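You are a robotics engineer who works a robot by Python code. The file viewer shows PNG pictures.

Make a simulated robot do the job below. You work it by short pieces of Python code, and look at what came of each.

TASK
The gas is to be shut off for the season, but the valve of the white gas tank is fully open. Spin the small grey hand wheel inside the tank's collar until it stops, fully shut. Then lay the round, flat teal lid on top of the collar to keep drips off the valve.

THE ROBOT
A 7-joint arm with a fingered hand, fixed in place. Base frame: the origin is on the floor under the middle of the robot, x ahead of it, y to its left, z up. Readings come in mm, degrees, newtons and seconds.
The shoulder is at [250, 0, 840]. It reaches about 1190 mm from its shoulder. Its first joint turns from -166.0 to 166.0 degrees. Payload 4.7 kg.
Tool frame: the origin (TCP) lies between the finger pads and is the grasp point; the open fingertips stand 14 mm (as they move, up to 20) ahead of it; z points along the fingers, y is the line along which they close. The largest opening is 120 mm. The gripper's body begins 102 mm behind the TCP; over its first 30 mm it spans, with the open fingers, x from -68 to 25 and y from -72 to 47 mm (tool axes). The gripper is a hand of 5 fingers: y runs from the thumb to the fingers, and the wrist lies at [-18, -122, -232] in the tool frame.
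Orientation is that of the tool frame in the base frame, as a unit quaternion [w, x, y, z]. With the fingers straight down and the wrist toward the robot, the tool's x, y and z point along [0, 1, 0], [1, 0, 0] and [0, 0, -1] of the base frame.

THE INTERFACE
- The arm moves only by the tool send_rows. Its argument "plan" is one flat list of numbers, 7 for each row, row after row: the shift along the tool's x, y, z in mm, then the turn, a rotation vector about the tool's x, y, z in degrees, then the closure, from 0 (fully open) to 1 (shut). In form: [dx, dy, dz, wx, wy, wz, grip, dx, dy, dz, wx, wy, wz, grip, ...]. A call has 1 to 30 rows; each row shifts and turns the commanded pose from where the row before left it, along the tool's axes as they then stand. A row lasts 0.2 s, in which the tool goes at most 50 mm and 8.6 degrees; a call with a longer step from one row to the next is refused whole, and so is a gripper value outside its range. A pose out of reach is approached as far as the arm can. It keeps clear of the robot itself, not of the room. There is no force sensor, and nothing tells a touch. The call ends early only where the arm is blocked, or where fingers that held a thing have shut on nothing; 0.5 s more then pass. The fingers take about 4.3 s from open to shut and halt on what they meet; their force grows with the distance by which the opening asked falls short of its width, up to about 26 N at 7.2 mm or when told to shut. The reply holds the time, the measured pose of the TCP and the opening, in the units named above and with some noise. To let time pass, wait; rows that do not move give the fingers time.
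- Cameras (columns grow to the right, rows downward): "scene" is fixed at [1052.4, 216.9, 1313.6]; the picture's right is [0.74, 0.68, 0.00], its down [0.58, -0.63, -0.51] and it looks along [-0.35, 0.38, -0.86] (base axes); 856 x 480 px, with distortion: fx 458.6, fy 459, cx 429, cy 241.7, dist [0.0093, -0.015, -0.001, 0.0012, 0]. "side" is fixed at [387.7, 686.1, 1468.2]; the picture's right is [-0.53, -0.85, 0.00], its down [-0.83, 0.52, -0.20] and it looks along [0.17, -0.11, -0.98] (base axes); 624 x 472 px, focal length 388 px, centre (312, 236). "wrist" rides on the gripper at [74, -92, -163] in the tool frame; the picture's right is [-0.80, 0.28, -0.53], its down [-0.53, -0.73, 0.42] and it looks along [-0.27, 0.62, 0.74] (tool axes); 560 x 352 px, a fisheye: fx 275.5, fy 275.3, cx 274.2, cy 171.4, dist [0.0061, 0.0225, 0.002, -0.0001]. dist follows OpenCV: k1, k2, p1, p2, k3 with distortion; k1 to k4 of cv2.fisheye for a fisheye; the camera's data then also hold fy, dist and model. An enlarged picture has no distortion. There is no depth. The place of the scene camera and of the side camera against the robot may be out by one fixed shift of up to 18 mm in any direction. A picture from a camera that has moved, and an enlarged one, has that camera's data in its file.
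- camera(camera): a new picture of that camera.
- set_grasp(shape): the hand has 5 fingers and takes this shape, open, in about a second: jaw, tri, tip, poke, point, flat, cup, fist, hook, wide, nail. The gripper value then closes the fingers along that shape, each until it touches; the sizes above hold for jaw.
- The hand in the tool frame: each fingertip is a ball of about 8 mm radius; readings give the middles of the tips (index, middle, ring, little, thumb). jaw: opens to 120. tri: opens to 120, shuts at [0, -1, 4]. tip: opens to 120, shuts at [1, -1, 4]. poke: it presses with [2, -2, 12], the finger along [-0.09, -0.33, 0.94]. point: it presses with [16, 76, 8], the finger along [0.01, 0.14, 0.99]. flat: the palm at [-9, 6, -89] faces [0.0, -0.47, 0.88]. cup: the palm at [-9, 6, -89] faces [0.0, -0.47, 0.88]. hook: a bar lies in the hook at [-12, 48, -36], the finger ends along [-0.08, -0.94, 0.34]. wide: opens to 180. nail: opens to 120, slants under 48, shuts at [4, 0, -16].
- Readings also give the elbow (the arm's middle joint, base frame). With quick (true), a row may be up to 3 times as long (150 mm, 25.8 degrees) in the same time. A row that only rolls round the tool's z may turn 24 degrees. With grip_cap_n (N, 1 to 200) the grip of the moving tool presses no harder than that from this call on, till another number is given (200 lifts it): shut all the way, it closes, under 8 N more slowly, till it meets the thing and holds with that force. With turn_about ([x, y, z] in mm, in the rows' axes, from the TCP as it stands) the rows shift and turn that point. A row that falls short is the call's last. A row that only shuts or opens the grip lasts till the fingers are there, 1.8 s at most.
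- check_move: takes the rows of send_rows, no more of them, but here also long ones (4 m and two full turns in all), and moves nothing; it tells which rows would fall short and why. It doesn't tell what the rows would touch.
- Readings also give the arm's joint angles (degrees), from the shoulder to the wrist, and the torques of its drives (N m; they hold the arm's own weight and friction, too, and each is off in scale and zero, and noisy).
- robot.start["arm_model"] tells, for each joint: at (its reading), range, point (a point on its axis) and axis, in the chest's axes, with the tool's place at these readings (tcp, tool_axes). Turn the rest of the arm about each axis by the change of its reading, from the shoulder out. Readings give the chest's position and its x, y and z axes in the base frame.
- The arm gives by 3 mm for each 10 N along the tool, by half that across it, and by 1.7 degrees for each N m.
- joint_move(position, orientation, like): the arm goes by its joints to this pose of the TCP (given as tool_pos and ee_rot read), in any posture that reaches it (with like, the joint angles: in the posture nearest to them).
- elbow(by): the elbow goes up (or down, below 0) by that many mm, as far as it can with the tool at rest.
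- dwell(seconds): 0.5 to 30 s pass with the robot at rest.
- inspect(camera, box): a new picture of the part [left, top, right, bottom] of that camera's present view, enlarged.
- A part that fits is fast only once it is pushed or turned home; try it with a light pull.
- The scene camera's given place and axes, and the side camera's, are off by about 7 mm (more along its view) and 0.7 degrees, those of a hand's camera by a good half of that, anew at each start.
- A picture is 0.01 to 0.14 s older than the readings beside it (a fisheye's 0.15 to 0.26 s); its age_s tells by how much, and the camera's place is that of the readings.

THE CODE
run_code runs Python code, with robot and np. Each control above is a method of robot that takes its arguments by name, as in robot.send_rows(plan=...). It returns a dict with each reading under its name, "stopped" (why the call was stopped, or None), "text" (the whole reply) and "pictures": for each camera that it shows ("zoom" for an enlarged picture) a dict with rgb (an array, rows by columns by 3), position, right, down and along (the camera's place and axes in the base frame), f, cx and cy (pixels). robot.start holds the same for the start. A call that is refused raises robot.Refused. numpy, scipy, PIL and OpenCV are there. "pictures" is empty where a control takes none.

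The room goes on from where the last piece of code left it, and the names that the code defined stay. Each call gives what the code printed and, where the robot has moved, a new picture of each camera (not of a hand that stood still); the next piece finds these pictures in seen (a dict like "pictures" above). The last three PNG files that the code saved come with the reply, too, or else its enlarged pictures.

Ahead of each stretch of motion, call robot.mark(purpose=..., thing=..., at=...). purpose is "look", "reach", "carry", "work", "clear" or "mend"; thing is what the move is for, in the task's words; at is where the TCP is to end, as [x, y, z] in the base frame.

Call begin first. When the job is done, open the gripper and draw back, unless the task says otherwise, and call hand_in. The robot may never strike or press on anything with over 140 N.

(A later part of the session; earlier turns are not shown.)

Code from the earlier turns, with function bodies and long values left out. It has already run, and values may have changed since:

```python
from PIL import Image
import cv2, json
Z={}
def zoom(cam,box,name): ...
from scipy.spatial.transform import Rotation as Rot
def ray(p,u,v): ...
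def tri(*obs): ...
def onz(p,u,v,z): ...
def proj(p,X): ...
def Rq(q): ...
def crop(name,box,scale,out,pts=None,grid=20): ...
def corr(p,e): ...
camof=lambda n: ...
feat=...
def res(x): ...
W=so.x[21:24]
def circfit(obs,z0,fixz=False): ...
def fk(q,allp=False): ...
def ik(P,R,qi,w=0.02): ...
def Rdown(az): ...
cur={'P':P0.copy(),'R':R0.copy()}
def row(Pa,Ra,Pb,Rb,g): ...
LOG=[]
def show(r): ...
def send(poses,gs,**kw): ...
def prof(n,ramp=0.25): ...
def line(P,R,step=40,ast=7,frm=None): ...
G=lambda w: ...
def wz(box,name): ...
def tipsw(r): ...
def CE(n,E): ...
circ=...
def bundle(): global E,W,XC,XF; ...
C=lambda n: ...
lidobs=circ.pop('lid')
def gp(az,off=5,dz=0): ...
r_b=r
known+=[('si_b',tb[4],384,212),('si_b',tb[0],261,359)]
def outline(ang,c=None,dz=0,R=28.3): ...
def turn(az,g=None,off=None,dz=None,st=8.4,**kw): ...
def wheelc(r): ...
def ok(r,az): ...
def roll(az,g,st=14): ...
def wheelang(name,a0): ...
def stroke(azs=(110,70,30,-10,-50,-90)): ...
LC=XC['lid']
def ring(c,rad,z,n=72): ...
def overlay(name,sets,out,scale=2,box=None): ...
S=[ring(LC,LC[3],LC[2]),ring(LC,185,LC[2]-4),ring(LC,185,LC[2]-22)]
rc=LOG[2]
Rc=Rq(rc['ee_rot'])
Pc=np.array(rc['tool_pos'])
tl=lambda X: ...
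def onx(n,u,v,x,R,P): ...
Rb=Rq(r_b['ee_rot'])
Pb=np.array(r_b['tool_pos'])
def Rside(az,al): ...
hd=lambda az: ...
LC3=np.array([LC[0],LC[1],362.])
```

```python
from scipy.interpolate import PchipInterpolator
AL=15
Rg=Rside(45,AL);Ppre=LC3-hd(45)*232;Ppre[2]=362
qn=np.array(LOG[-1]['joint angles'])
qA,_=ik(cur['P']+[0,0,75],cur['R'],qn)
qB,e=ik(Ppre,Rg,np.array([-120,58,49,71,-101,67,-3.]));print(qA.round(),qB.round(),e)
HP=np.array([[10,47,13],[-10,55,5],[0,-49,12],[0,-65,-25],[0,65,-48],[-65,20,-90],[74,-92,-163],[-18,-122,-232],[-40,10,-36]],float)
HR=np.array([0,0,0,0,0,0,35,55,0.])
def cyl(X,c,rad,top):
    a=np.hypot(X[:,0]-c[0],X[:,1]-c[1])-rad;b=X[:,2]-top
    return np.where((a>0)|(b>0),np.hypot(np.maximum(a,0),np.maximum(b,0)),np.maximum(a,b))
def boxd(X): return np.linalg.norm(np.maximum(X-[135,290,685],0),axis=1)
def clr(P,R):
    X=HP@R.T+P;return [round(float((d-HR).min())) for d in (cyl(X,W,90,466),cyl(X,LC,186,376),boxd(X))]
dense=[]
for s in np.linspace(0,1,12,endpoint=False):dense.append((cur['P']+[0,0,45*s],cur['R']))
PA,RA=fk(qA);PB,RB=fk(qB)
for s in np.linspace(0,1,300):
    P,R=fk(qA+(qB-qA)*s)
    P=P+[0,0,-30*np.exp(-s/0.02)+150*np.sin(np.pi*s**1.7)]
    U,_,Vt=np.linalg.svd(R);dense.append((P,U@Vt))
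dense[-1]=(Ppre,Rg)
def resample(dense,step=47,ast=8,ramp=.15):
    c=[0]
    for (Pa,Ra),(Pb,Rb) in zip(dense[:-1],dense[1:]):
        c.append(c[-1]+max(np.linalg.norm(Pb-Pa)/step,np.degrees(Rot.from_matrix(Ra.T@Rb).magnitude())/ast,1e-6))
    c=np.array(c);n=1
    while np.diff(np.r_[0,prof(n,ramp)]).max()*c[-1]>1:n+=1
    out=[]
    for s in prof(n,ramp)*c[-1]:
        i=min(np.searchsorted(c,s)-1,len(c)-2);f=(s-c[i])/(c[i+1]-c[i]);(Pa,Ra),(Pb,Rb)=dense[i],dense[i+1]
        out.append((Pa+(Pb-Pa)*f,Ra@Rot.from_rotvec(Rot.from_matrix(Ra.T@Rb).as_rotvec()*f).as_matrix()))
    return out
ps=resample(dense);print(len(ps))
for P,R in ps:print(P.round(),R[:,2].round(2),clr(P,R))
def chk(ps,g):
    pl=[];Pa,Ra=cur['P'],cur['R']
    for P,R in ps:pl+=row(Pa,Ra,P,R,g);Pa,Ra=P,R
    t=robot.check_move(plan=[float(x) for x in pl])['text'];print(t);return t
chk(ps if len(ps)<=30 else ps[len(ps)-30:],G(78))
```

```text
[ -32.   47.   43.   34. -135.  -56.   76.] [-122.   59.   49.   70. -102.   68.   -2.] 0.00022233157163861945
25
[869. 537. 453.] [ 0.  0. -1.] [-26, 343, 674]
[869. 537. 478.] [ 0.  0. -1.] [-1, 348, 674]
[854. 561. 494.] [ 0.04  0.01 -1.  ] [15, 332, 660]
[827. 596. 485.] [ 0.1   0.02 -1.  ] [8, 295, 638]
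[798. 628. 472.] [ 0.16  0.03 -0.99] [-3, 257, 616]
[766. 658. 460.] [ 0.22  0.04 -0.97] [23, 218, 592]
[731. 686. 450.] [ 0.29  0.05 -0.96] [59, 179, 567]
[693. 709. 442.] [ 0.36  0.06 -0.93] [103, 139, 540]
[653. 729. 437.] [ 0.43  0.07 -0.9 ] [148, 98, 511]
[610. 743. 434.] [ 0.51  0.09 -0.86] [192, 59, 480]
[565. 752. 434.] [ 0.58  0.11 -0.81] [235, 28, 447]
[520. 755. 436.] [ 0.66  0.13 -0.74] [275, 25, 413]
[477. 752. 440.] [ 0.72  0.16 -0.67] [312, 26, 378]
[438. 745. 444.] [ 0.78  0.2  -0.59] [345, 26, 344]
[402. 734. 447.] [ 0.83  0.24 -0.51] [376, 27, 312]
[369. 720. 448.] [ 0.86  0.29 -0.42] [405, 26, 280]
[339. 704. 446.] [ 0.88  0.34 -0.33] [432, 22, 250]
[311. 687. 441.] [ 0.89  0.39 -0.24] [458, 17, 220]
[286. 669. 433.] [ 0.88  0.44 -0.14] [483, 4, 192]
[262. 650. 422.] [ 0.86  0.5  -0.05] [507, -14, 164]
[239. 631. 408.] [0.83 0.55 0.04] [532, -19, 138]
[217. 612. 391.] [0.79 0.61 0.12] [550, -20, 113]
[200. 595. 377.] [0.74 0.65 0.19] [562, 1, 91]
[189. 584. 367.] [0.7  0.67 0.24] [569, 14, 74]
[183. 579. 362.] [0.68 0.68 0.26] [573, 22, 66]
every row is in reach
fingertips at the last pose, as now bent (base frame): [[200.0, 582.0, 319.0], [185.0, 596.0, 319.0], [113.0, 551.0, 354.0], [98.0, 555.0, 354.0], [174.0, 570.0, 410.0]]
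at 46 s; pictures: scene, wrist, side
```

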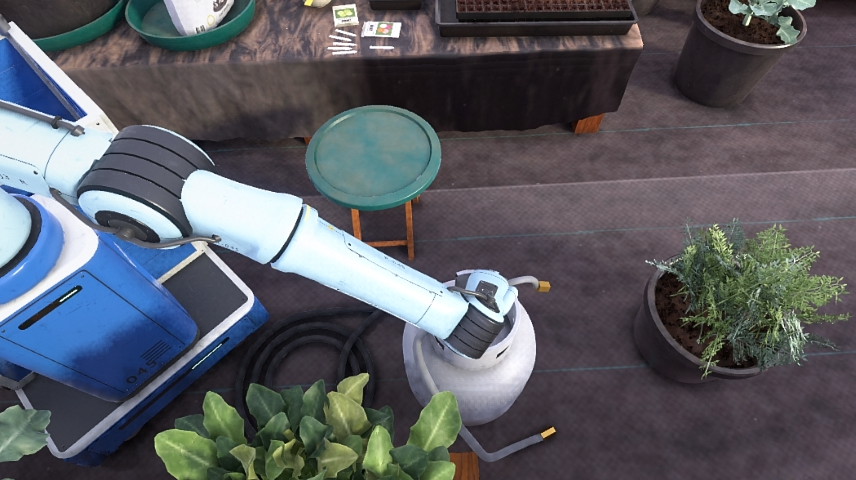

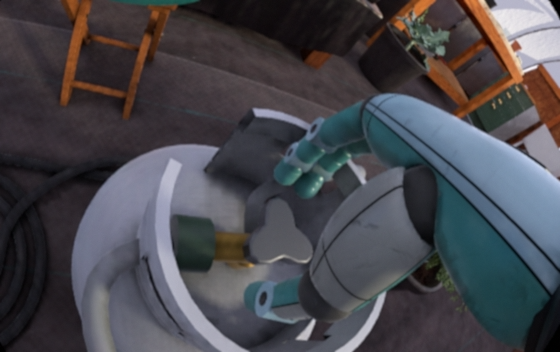

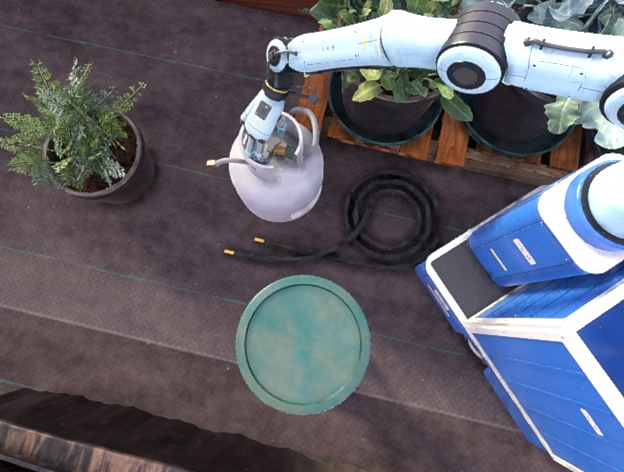

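```python
Ppre=LC3-hd(45)*228;Ppre[2]=364
ks=[-0.08,-0.01,0.04,0.15,0.35,0.6,0.82,0.93,1.0]
kp=np.array([cur['P'],cur['P']+[0,0,55],[845,556,522],[760,615,530],[590,680,520],[385,680,505],[235,618,475],[190,586,425],Ppre])
sp=PchipInterpolator(ks,kp)
dense=[]
for s in np.linspace(ks[0],1,400):
    f=np.clip(s/0.97,0,1);R=fk(qA+(qB-qA)*f)[1];U,_,Vt=np.linalg.svd(R)
    dense.append((sp(s),cur['R'] if f==0 else Rg if f==1 else U@Vt))
ps=resample(dense);print(len(ps));q=qn.copy()
for P,R in ps:
    q,e=ik(P,R,q);p=fk(q,True)[2];fa=p[3]+np.linspace(0,1,20)[:,None]*(p[5]-p[3]);ua=p[2]+np.linspace(0,1,20)[:,None]*(p[3]-p[2])
    print(P.round(),clr(P,R),q.round(),round(e,1),round(boxd(np.r_[fa,ua]).min()))
_=chk(ps,G(70))
```

```text
25
[869. 537. 453.] [-26, 343, 674] [ -32.   53.   43.   31. -133.  -54.   73.] 0.0 411
[869. 537. 478.] [-1, 349, 674] [ -32.   51.   43.   33. -134.  -55.   74.] 0.0 413
[860. 544. 512.] [32, 349, 665] [ -33.   46.   45.   35. -134.  -54.   74.] 0.0 417
[827. 570. 526.] [46, 316, 631] [ -37.   40.   49.   38. -134.  -49.   70.] 0.0 418
[790. 597. 529.] [54, 279, 597] [ -41.   36.   53.   40. -133.  -44.   68.] 0.0 418
[750. 620. 530.] [58, 240, 561] [ -45.   31.   56.   43. -133.  -39.   65.] 0.0 417
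[710. 641. 529.] [80, 203, 526] [ -49.   28.   59.   45. -133.  -34.   63.] 0.0 416
[669. 661. 526.] [116, 168, 492] [ -54.   25.   61.   47. -134.  -28.   62.] 0.0 415
[626. 675. 523.] [155, 137, 456] [ -59.   22.   63.   50. -137.  -22.   63.] 0.0 414
[581. 680. 519.] [195, 115, 416] [ -64.   20.   64.   55. -141.  -15.   64.] 0.0 413
[535. 680. 517.] [235, 107, 374] [ -69.   20.   58.   65. -149.   -7.   69.] 0.0 399
[489. 680. 514.] [278, 101, 335] [ -75.   30.   37.   85. -139.    4.   57.] 0.0 379
[446. 680. 511.] [320, 94, 300] [ -81.   35.   28.   93. -128.   12.   45.] 0.0 346
[406. 680. 507.] [359, 88, 271] [ -86.   38.   25.   96. -120.   18.   36.] 0.0 316
[369. 679. 503.] [397, 82, 246] [ -91.   40.   23.   97. -115.   24.   29.] 0.0 289
[333. 670. 499.] [431, 76, 217] [ -97.   42.   23.   98. -112.   30.   24.] 0.0 261
[300. 655. 493.] [464, 69, 188] [-102.   43.   23.   99. -109.   36.   21.] 0.0 234
[270. 639. 487.] [494, 61, 160] [-106.   45.   24.  100. -107.   42.   17.] 0.0 210
[244. 623. 479.] [522, 49, 136] [-111.   47.   24.  100. -106.   48.   14.] 0.0 186
[222. 610. 468.] [546, 41, 117] [-115.   51.   25.   99. -104.   53.   11.] 0.0 163
[202. 595. 449.] [566, 23, 98] [-118.   55.   26.   97. -103.   58.    9.] 0.0 140
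[190. 586. 426.] [571, 16, 84] [-121.   60.   26.   94. -103.   63.    6.] 0.0 124
[187. 583. 401.] [570, 16, 72] [-122.   65.   26.   91. -104.   68.    3.] 0.0 115
[186. 582. 377.] [571, 17, 69] [-122.   68.   26.   88. -104.   69.    3.] 0.0 113
[186. 581. 364.] [571, 18, 68] [-122.   70.   26.   87. -104.   69.    3.] 0.0 113
every row is in reach
fingertips at the last pose, as now bent (base frame): [[202.0, 585.0, 321.0], [188.0, 599.0, 321.0], [116.0, 554.0, 356.0], [101.0, 558.0, 356.0], [177.0, 573.0, 412.0]]
at 46 s; pictures: scene, wrist, side
```

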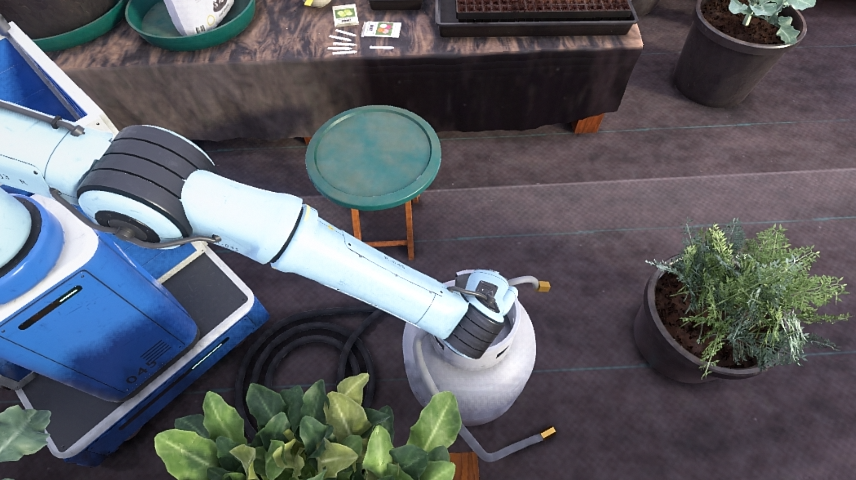

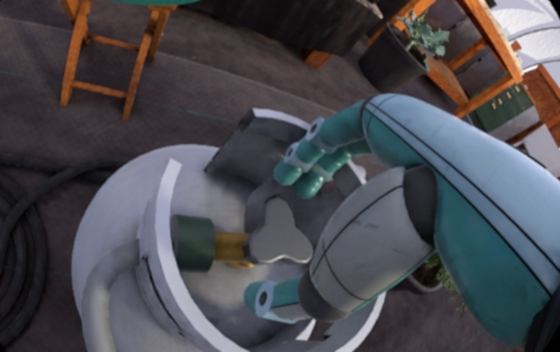

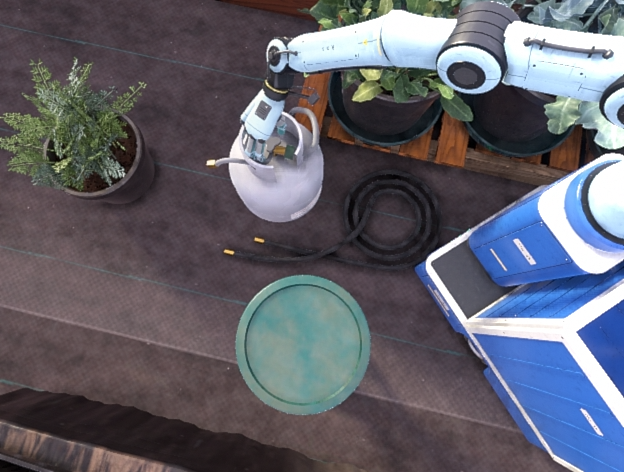

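```python
Ppre=LC3-hd(45)*232;Ppre[2]=362
kp[-1]=Ppre;kp[-2]=[181,578,430];kp[-3]=[228,612,482]
sp=PchipInterpolator(ks,kp);dense=[]
for s in np.linspace(ks[0],1,400):
    f=np.clip(s/0.97,0,1);R=fk(qA+(qB-qA)*f)[1];U,_,Vt=np.linalg.svd(R)
    dense.append((sp(s),cur['R'] if f==0 else Rg if f==1 else U@Vt))
ps=resample(dense,step=44,ast=7.5,ramp=.2);print(len(ps))
robot.mark(purpose='reach',thing='teal lid',at=[float(x) for x in Ppre])
r=send(ps,[G(78)]*8+[G(66)]*(len(ps)-8));r_p=r
wz([130,60,430,352],'wr_p')
zoom('side',[330,290,470,400],'si_p')
zoom('scene',[210,110,370,230],'sc_p')
```

```text
28
t 52.6 stop None pos [180.6, 577.0, 362.3] az 45.5 z [0.684 0.682 0.259] w 65.3
 tips [[9.0, 41.3, 4.9], [-9.6, 40.6, 5.1], [-29.0, -7.3, -65.6], [-43.2, -10.1, -74.3], [-0.4, -42.9, 3.0]]
 q [-122.9, 71.9, 22.5, 89.3, -103.5, 68.9, 4.0] tau [-1.54, -39.61, -14.47, -0.87, 0.3, 2.41, 0.33]
wr_p (560, 560, 3) {'position': array([103.1, 397.3, 408.9]), 'right': array([-0.877 ,  0.2608, -0.4037]), 'down': array([-0.2184,  0.532 ,  0.8181]), 'along': array([ 0.4281,  0.8056, -0.4095]), 'f': 393.6, 'cx': 266.3, 'cy': 203.9, 'age_s': 0.212}
si_p (472, 624, 3) {'position': array([ 387.7,  686.1, 1468.2]), 'right': array([-0.5261, -0.8504,  0.    ]), 'down': array([-0.8324,  0.515 , -0.2049]), 'along': array([ 0.1743, -0.1078, -0.9788]), 'f': 1663.3, 'cx': -65.6, 'cy': -231.7, 'age_s': 0.095}
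sc_p (479, 856, 3) {'position': array([1052.4,  216.9, 1313.6]), 'right': array([0.7358, 0.6772, 0.    ]), 'down': array([ 0.5806, -0.6309, -0.5146]), 'along': array([-0.3485,  0.3786, -0.8574]), 'f': 1833.6, 'cx': 983.8, 'cy': 525.3, 'age_s': 0.047}
at 53 s; pictures: scene, wrist, side, wr_p.png, si_p.png, sc_p.png
```

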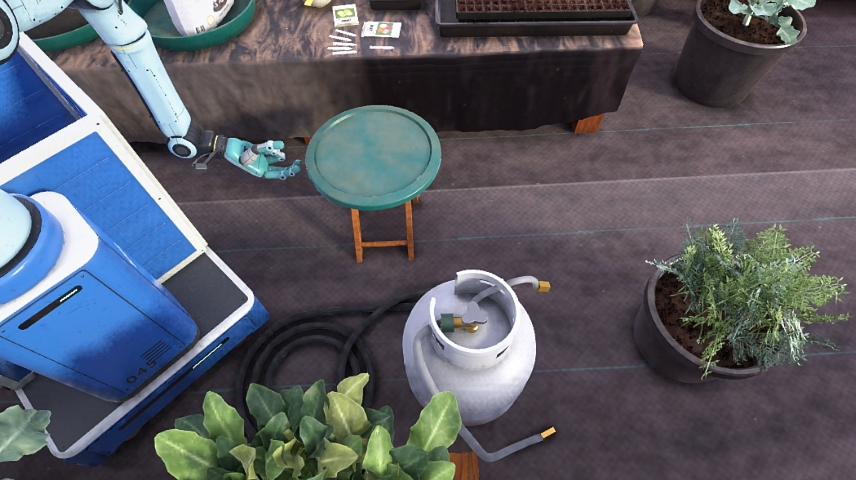

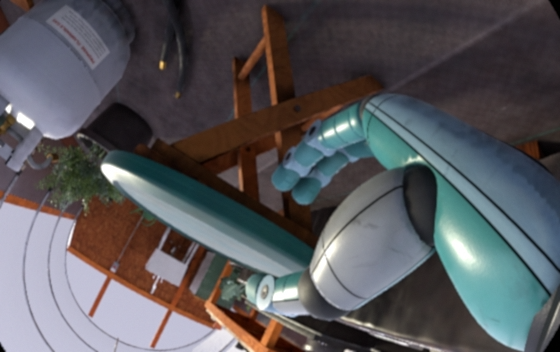

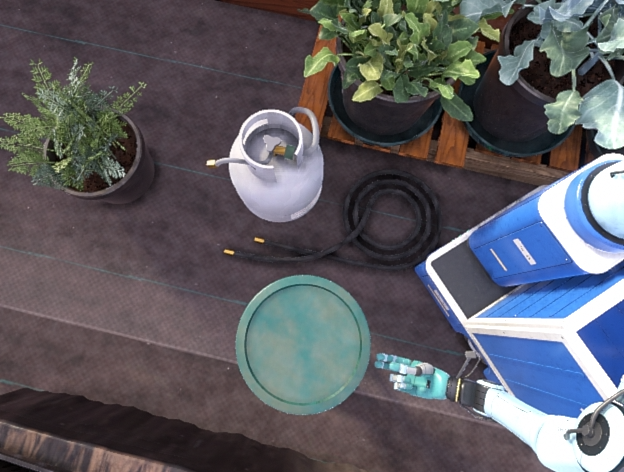

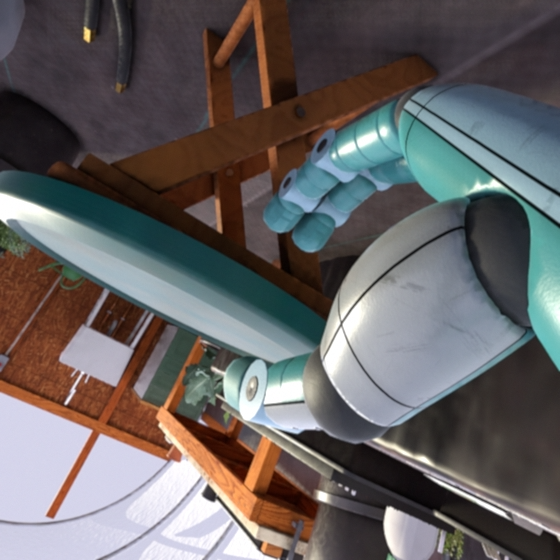

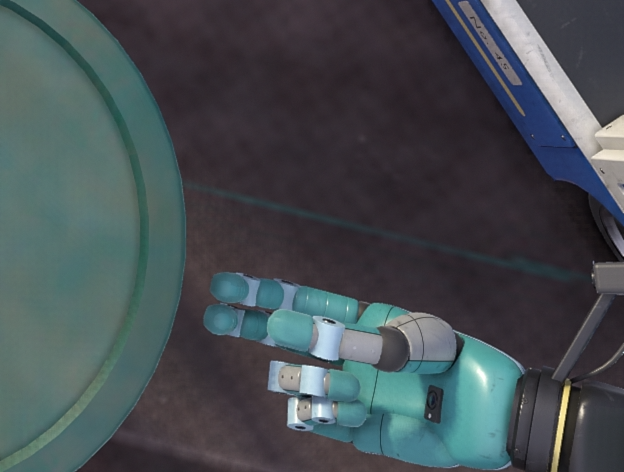

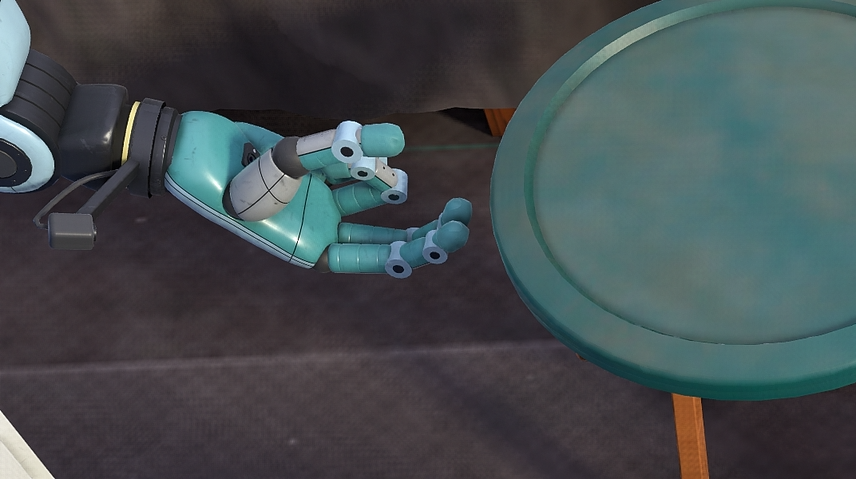

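```python
tp=tipsw(r_p);Rp=Rq(r_p['ee_rot']);Pp=np.array(r_p['tool_pos'])
print(proj(C('sc_p'),tp).round(),proj(C('si_p'),tp).round())
known+=[('sc_p',tp[0],455,235),('sc_p',tp[1],458,211),('sc_p',tp[4],390,139),('si_p',tp[0],226,288),('si_p',tp[1],219,319),('si_p',tp[4],283,327)]
bundle();LC=XC['lid'];LC3=np.array([LC[0],LC[1],362.])
def lidco(X):
    d=X-LC3;return np.round([-(d@hd(45)),d@hd(-45),X[2]],1)
for nm,o in dict(ringPIP=[('sc_p',393,197),('si_p',278,364)],ringDIP=[('sc_p',361,173),('si_p',313,367)],thIP=[('sc_p',346,152),('si_p',329,322),('wr_p',251,387)],inDIP=[('sc_p',435,256),('si_p',254,277),('wr_p',288,184)]).items():
    X,e=tri(*[(C(n),u,v) for n,u,v in o]);print(nm,(Rp.T@(X-Pp)).round(1),lidco(X),e)
print([lidco(t) for t in tp],lidco(Pp))
wz([85,110,335,310],'wr_p2')
seat=[LC3-hd(45)*122+hd(-45)*t+[0,0,z-362] for t in np.linspace(-100,140,13) for z in (352,338)]
S=[ring(LC,LC[3],LC[2]),ring(LC,185,LC[2]-4),ring(LC,185,LC[2]-22),np.array(seat)]
overlay('wr_p2',S,'wr_p2.png',2.2);overlay('si_p',S,'c.png',1.5);overlay('sc_p',S,'d.png',1.5)
```

```text
[[456. 230.]
 [459. 209.]
 [335. 165.]
 [325. 150.]
 [391. 140.]] [[225. 289.]
 [220. 318.]
 [346. 385.]
 [356. 412.]
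 [283. 326.]]
cost 40.411219628874655
[[-2.83 -7.77 -8.01  0.15  0.81 -0.26]
 [-3.9   2.08 -2.91 -0.06 -0.42  0.32]
 [-7.68 -1.79  3.4  -0.12  0.3  -0.11]]
wheel [868.2 531.7 442. ] [0.4 0.5 1.6]
e1i [793.8 565.7 466. ] [0.6 0.7 1.6]
e1o [787.5 568.9 465.5] [0.6 0.7 1.6]
e2i [794.1 496.6 465.9] [0.6 0.5 1.6]
e2o [787.7 493.5 465.7] [0.6 0.5 1.5]
e1b [787.5 569.  359.5] [0.6 0.7 1.8]
foot1 [392.8 590.8   6.1] [5.  2.4 7.9]
foot2 [519.3 701.9  24.7] [ 5.4  4.5 10.3]
foot3 [375.  874.4  24.7] [5.5 5.1 8.2]
seatA [532.2 727.6 343.7] [2.1 1.9 2.9]
{'lid': array([346.8, 742.7, 375.5, 159.8])}
ringPIP [-28.6  33.5 -41.2] [265.8 -29.1 319.4] [3.0, 3.0]
ringDIP [-22.9  -0.9 -46.2] [279.5 -23.3 351.3] [1.8, 1.8]
thIP [  9.2 -52.1 -22.5] [269.9   9.  406.8] [0.9, 0.9, 0.5]
inDIP [ 19.6  49.2 -16. ] [237.4  19.1 310.6] [1.4, 1.4, 1.1]
[array([219.3,   8.5, 323.6]), array([219.3, -10.1, 324.4]), array([299.9, -29.4, 352.5]), array([309.1, -43.6, 353. ]), array([242.9,  -0.7, 404.5])] [234.7  -0.4 362.3]
wr_p2 (560, 560, 3) {'position': array([103.1, 397.3, 408.9]), 'right': array([-0.877 ,  0.2608, -0.4037]), 'down': array([-0.2184,  0.532 ,  0.8181]), 'along': array([ 0.4281,  0.8056, -0.4095]), 'f': 490.8, 'cx': 439.7, 'cy': 184.4, 'age_s': 0.212}
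at 53 s; pictures: wr_p2.png, c.png, d.png
```

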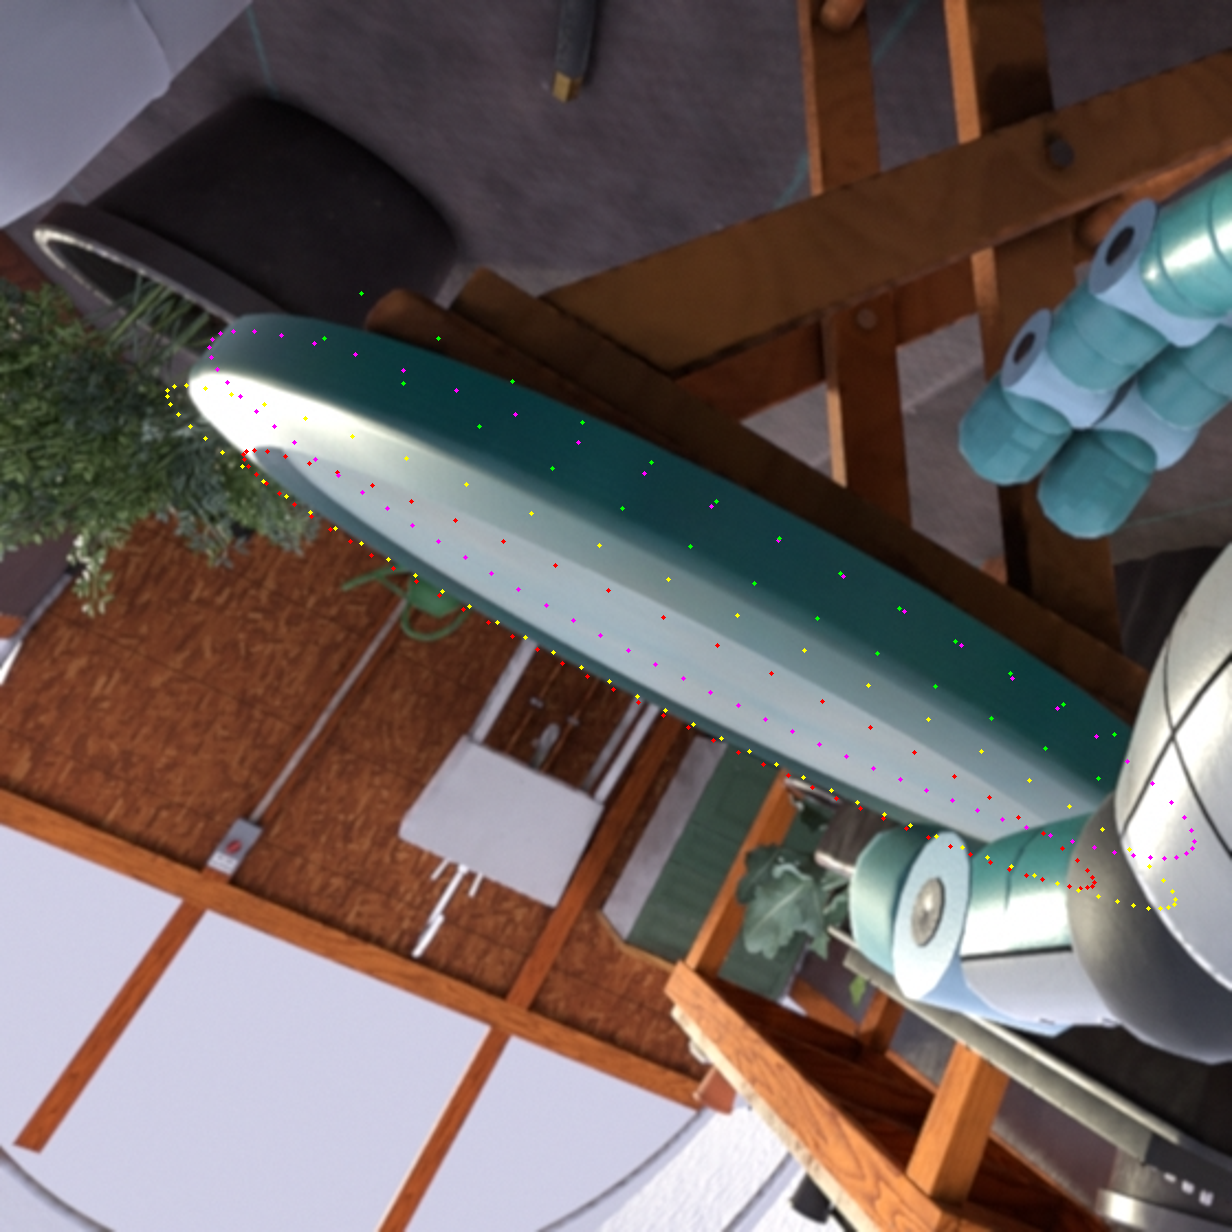

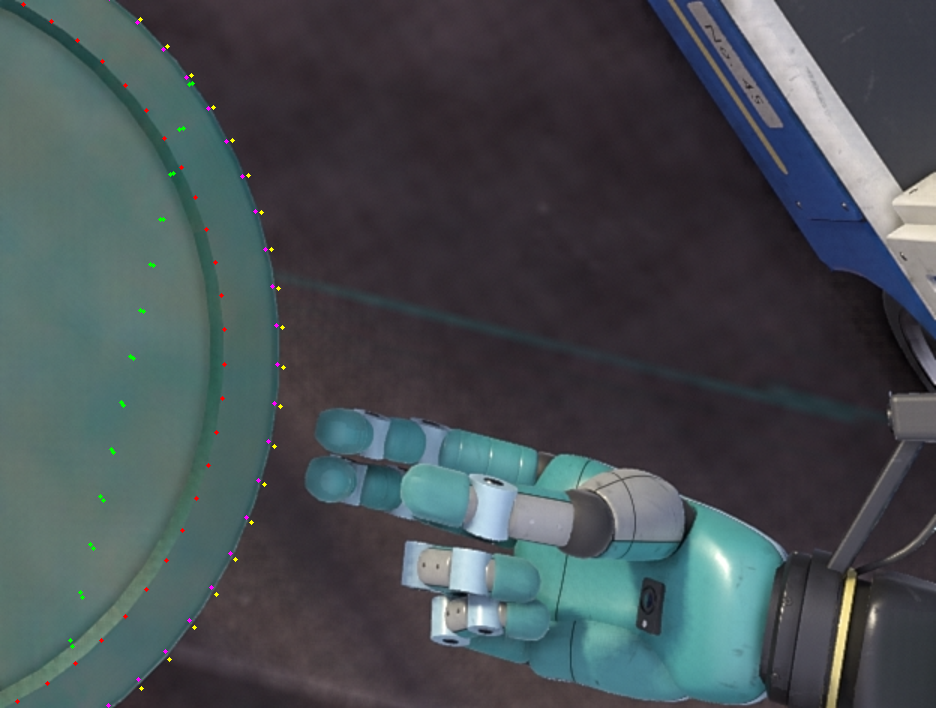

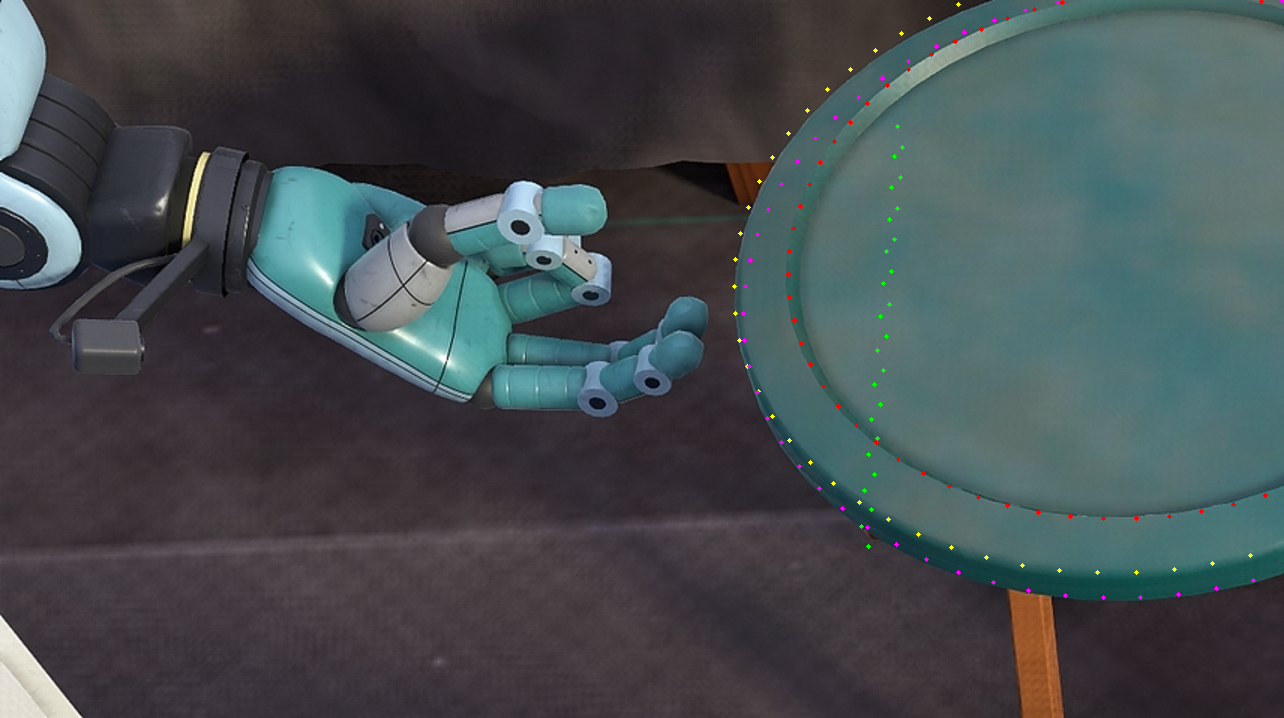

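```python
Pg=cur['P']+hd(45)*83.5+[0,0,-3.5]
robot.mark(purpose='reach',thing='teal lid',at=[float(x) for x in Pg])
ps=line(Pg,Rg,step=18)
r=send(ps,list(np.linspace(G(62),G(52),len(ps))));r_q=r
print(lidco(np.array(r['tool_pos'])),[lidco(t) for t in tipsw(r)])
wz([150,130,370,340],'wr_q')
zoom('side',[310,300,430,400],'si_q')
zoom('scene',[250,115,370,205],'sc_q')
```

```text
t 54.3 stop None pos [239.2, 636.3, 359.8] az 45.5 z [0.684 0.682 0.259] w 52.4
 tips [[9.6, 33.9, 4.9], [-11.3, 33.5, 4.2], [-29.0, -7.3, -65.6], [-43.9, -9.7, -74.3], [0.0, -35.4, 3.3]]
 q [-113.6, 72.8, 21.7, 86.1, -111.6, 68.2, 0.8] tau [-0.9, -39.32, -16.07, -2.54, -0.02, 2.43, 0.14]
[151.3  -0.9 359.8] [array([137.8,   8.7, 328.3]), array([138.6, -12.2, 328.6]), array([216.6, -29.9, 350. ]), array([225.6, -44.8, 350.1]), array([157.3,  -0.8, 394.8])]
wr_q (560, 560, 3) {'position': array([162.6, 456.7, 405.2]), 'right': array([-0.8763,  0.2625, -0.4039]), 'down': array([-0.2179,  0.5318,  0.8184]), 'along': array([ 0.4297,  0.8051, -0.4088]), 'f': 578.1, 'cx': 320.3, 'cy': 108.9, 'age_s': 0.21}
si_q (472, 624, 3) {'position': array([ 387.7,  686.1, 1468.2]), 'right': array([-0.5261, -0.8504,  0.    ]), 'down': array([-0.8324,  0.515 , -0.2049]), 'along': array([ 0.1743, -0.1078, -0.9788]), 'f': 1829.6, 'cx': 38.2, 'cy': -302.1, 'age_s': 0.093}
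sc_q (479, 856, 3) {'position': array([1052.4,  216.9, 1313.6]), 'right': array([0.7358, 0.6772, 0.    ]), 'down': array([ 0.5806, -0.6309, -0.5146]), 'along': array([-0.3485,  0.3786, -0.8574]), 'f': 2444.2, 'cx': 1062.2, 'cy': 673.8, 'age_s': 0.045}
at 54 s; pictures: scene, wrist, side, wr_q.png, si_q.png, sc_q.png
```

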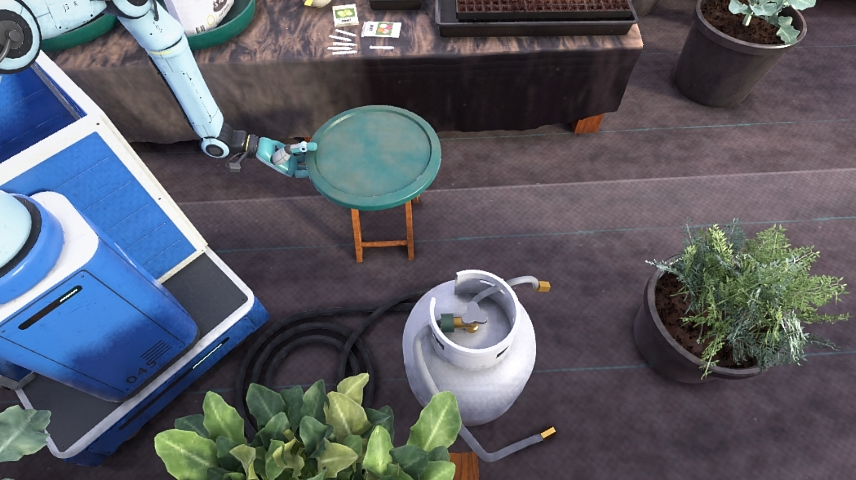

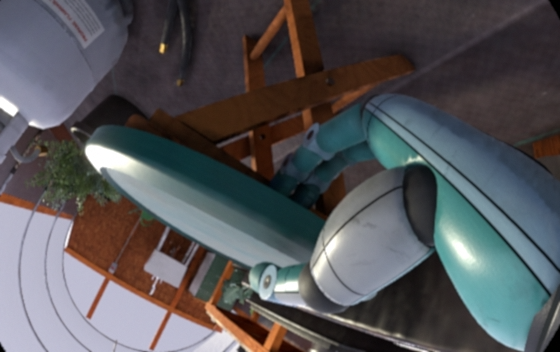

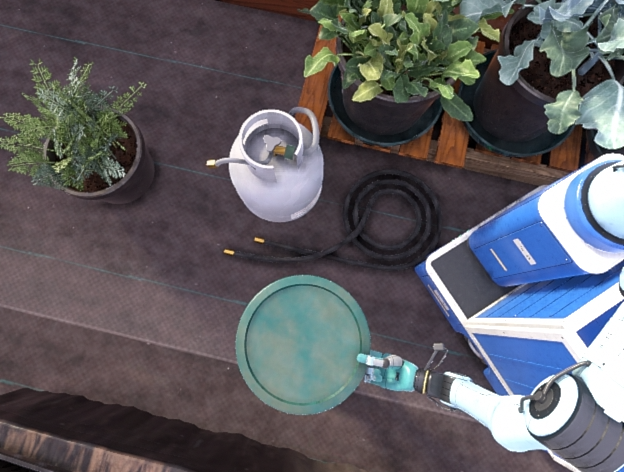

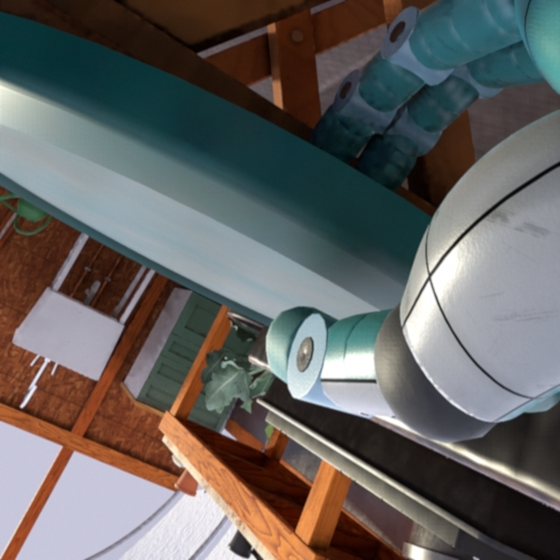

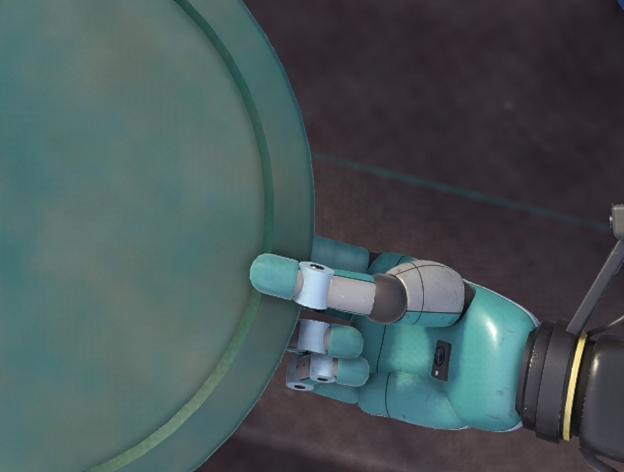

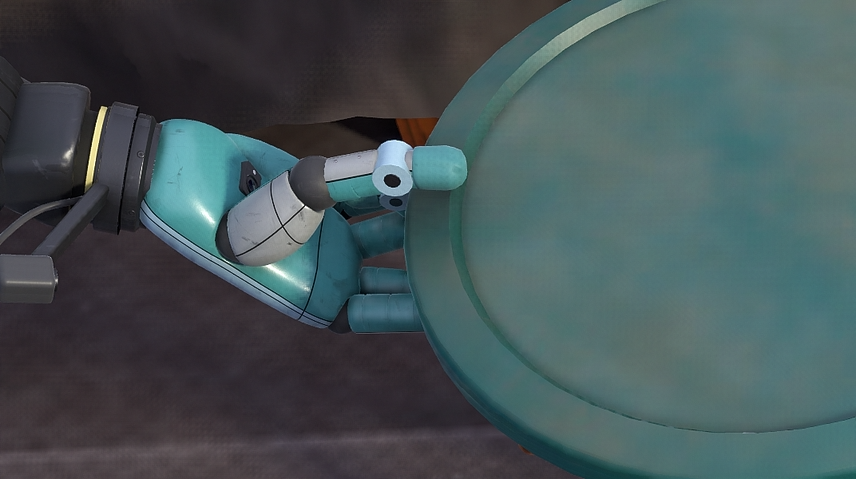

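```python
r=send([(cur['P'],cur['R'])],1.0);r_r=r
print(lidco(np.array(r['tool_pos'])),[lidco(t) for t in tipsw(r)])
wz([150,130,370,340],'wr_r')
zoom('side',[220,265,430,425],'si_r')
zoom('scene',[240,90,460,230],'sc_r')
```

```text
t 56.6 stop None pos [239.5, 636.2, 360.0] az 45.2 z [0.684 0.684 0.255] w 19.7
 tips [[10.4, 17.0, 5.4], [-9.2, 16.5, 3.7], [-28.5, -7.8, -75.0], [-43.1, -8.5, -82.9], [-0.5, -21.7, 3.2]]
 q [-113.6, 72.7, 21.7, 86.2, -111.6, 67.9, 0.7] tau [-1.21, -40.17, -16.53, -2.1, -0.17, 2.4, 0.27]
[151.2  -0.6 360. ] [array([141.6,   9.8, 344.9]), array([143.4,  -9.8, 345. ]), array([225.7, -29.1, 348.5]), array([233.5, -43.7, 347.1]), array([153.6,  -1.1, 381.8])]
wr_r (560, 560, 3) {'position': array([163.1, 456.9, 406.9]), 'right': array([-0.8767,  0.2623, -0.4032]), 'down': array([-0.2157,  0.535 ,  0.8168]), 'along': array([ 0.4299,  0.8031, -0.4125]), 'f': 578.1, 'cx': 320.3, 'cy': 108.9, 'age_s': 0.216}
si_r (472, 624, 3) {'position': array([ 387.7,  686.1, 1468.2]), 'right': array([-0.5261, -0.8504,  0.    ]), 'down': array([-0.8324,  0.515 , -0.2049]), 'along': array([ 0.1743, -0.1078, -0.9788]), 'f': 1143.5, 'cx': 273.6, 'cy': -85.5, 'age_s': 0.065}
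sc_r (479, 856, 3) {'position': array([1052.4,  216.9, 1313.6]), 'right': array([0.7358, 0.6772, 0.    ]), 'down': array([ 0.5806, -0.6309, -0.5146]), 'along': array([-0.3485,  0.3786, -0.8574]), 'f': 1572.4, 'cx': 698.9, 'cy': 518.7, 'age_s': 0.084}
at 57 s; pictures: scene, wrist, side, wr_r.png, si_r.png, sc_r.png
```

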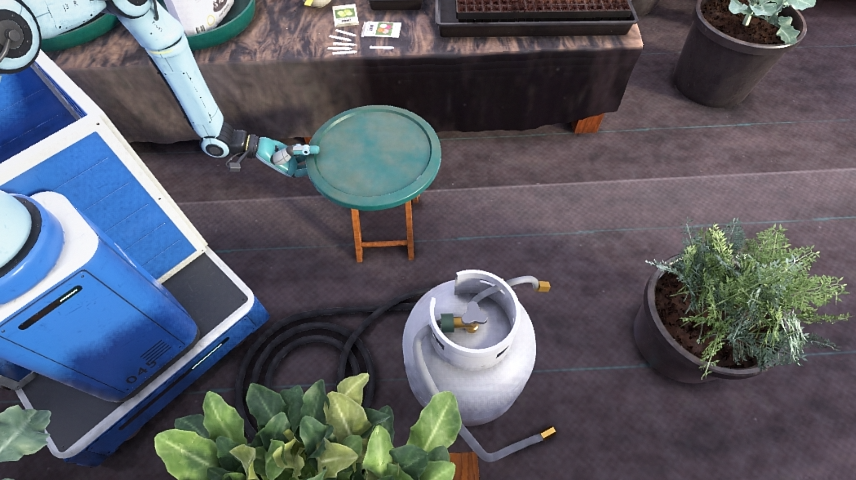

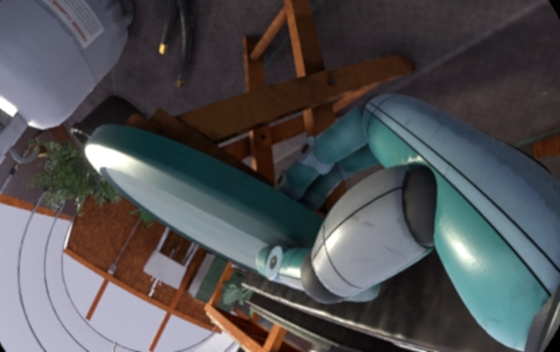

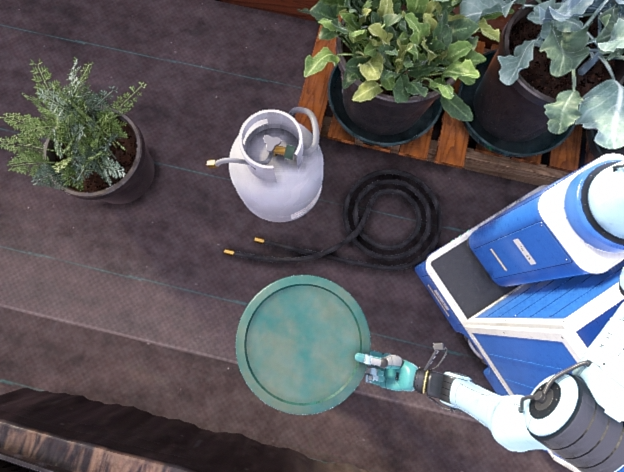

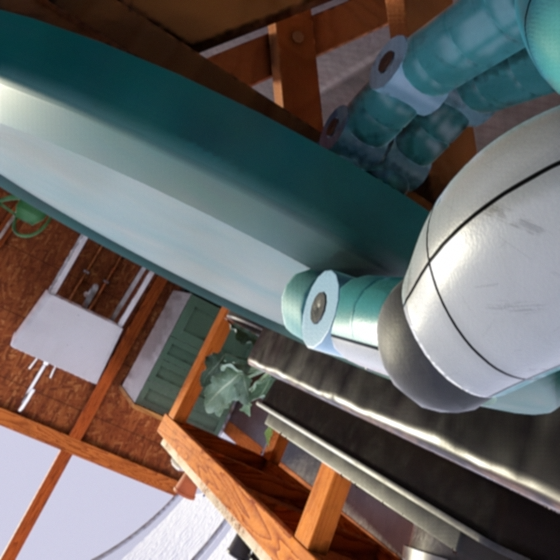

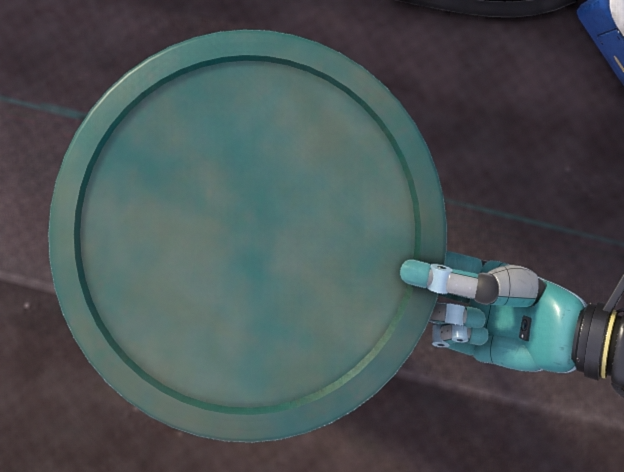

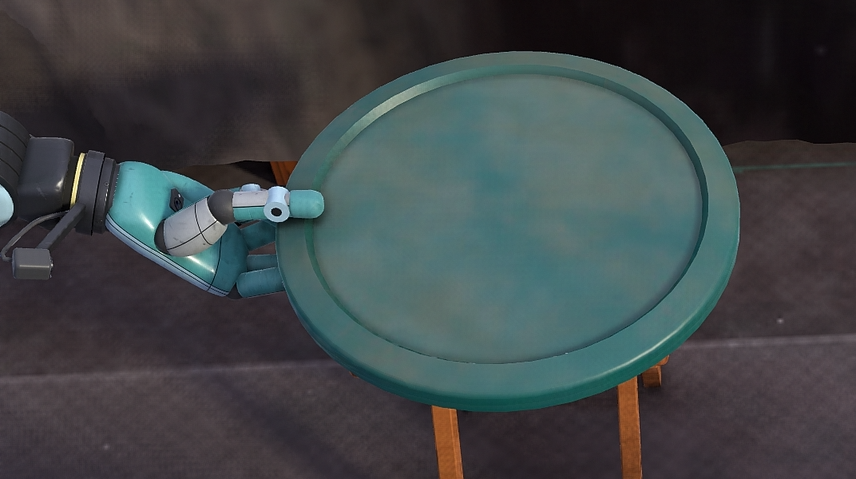

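```python
robot.mark(purpose='carry',thing='teal lid',at=[float(x) for x in cur['P']+[0,0,55]])
r=send(line(cur['P']+[0,0,55],Rg,step=10),1.0);r_s=r
wz([70,110,370,340],'wr_s')
zoom('side',[220,265,430,435],'si_s')
zoom('scene',[240,70,460,230],'sc_s')
```

```text
t 58.7 stop None pos [240.6, 635.9, 413.6] az 45.0 z [0.683 0.686 0.252] w 19.2
 tips [[10.4, 17.0, 5.4], [-9.2, 16.5, 3.7], [-29.8, -5.9, -77.4], [-43.7, -6.3, -83.8], [0.0, -23.7, 2.7]]
 q [-113.5, 65.7, 22.5, 91.8, -111.6, 67.7, 0.0] tau [-1.02, -42.05, -18.64, -2.37, 0.22, 4.33, 0.18]
wr_s (560, 560, 3) {'position': array([163.7, 457.3, 461.7]), 'right': array([-0.8779,  0.2574, -0.4038]), 'down': array([-0.2186,  0.5348,  0.8162]), 'along': array([ 0.426 ,  0.8048, -0.4134]), 'f': 381.8, 'cx': 401.7, 'cy': 166.6, 'age_s': 0.205}
si_s (472, 624, 3) {'position': array([ 387.7,  686.1, 1468.2]), 'right': array([-0.5261, -0.8504,  0.    ]), 'down': array([-0.8324,  0.515 , -0.2049]), 'along': array([ 0.1743, -0.1078, -0.9788]), 'f': 1076.2, 'cx': 275.9, 'cy': -80.5, 'age_s': 0.054}
sc_s (479, 856, 3) {'position': array([1052.4,  216.9, 1313.6]), 'right': array([0.7358, 0.6772, 0.    ]), 'down': array([ 0.5806, -0.6309, -0.5146]), 'along': array([-0.3485,  0.3786, -0.8574]), 'f': 1376.4, 'cx': 665.1, 'cy': 513.7, 'age_s': 0.073}
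at 59 s; pictures: scene, wrist, side, wr_s.png, si_s.png, sc_s.png
```

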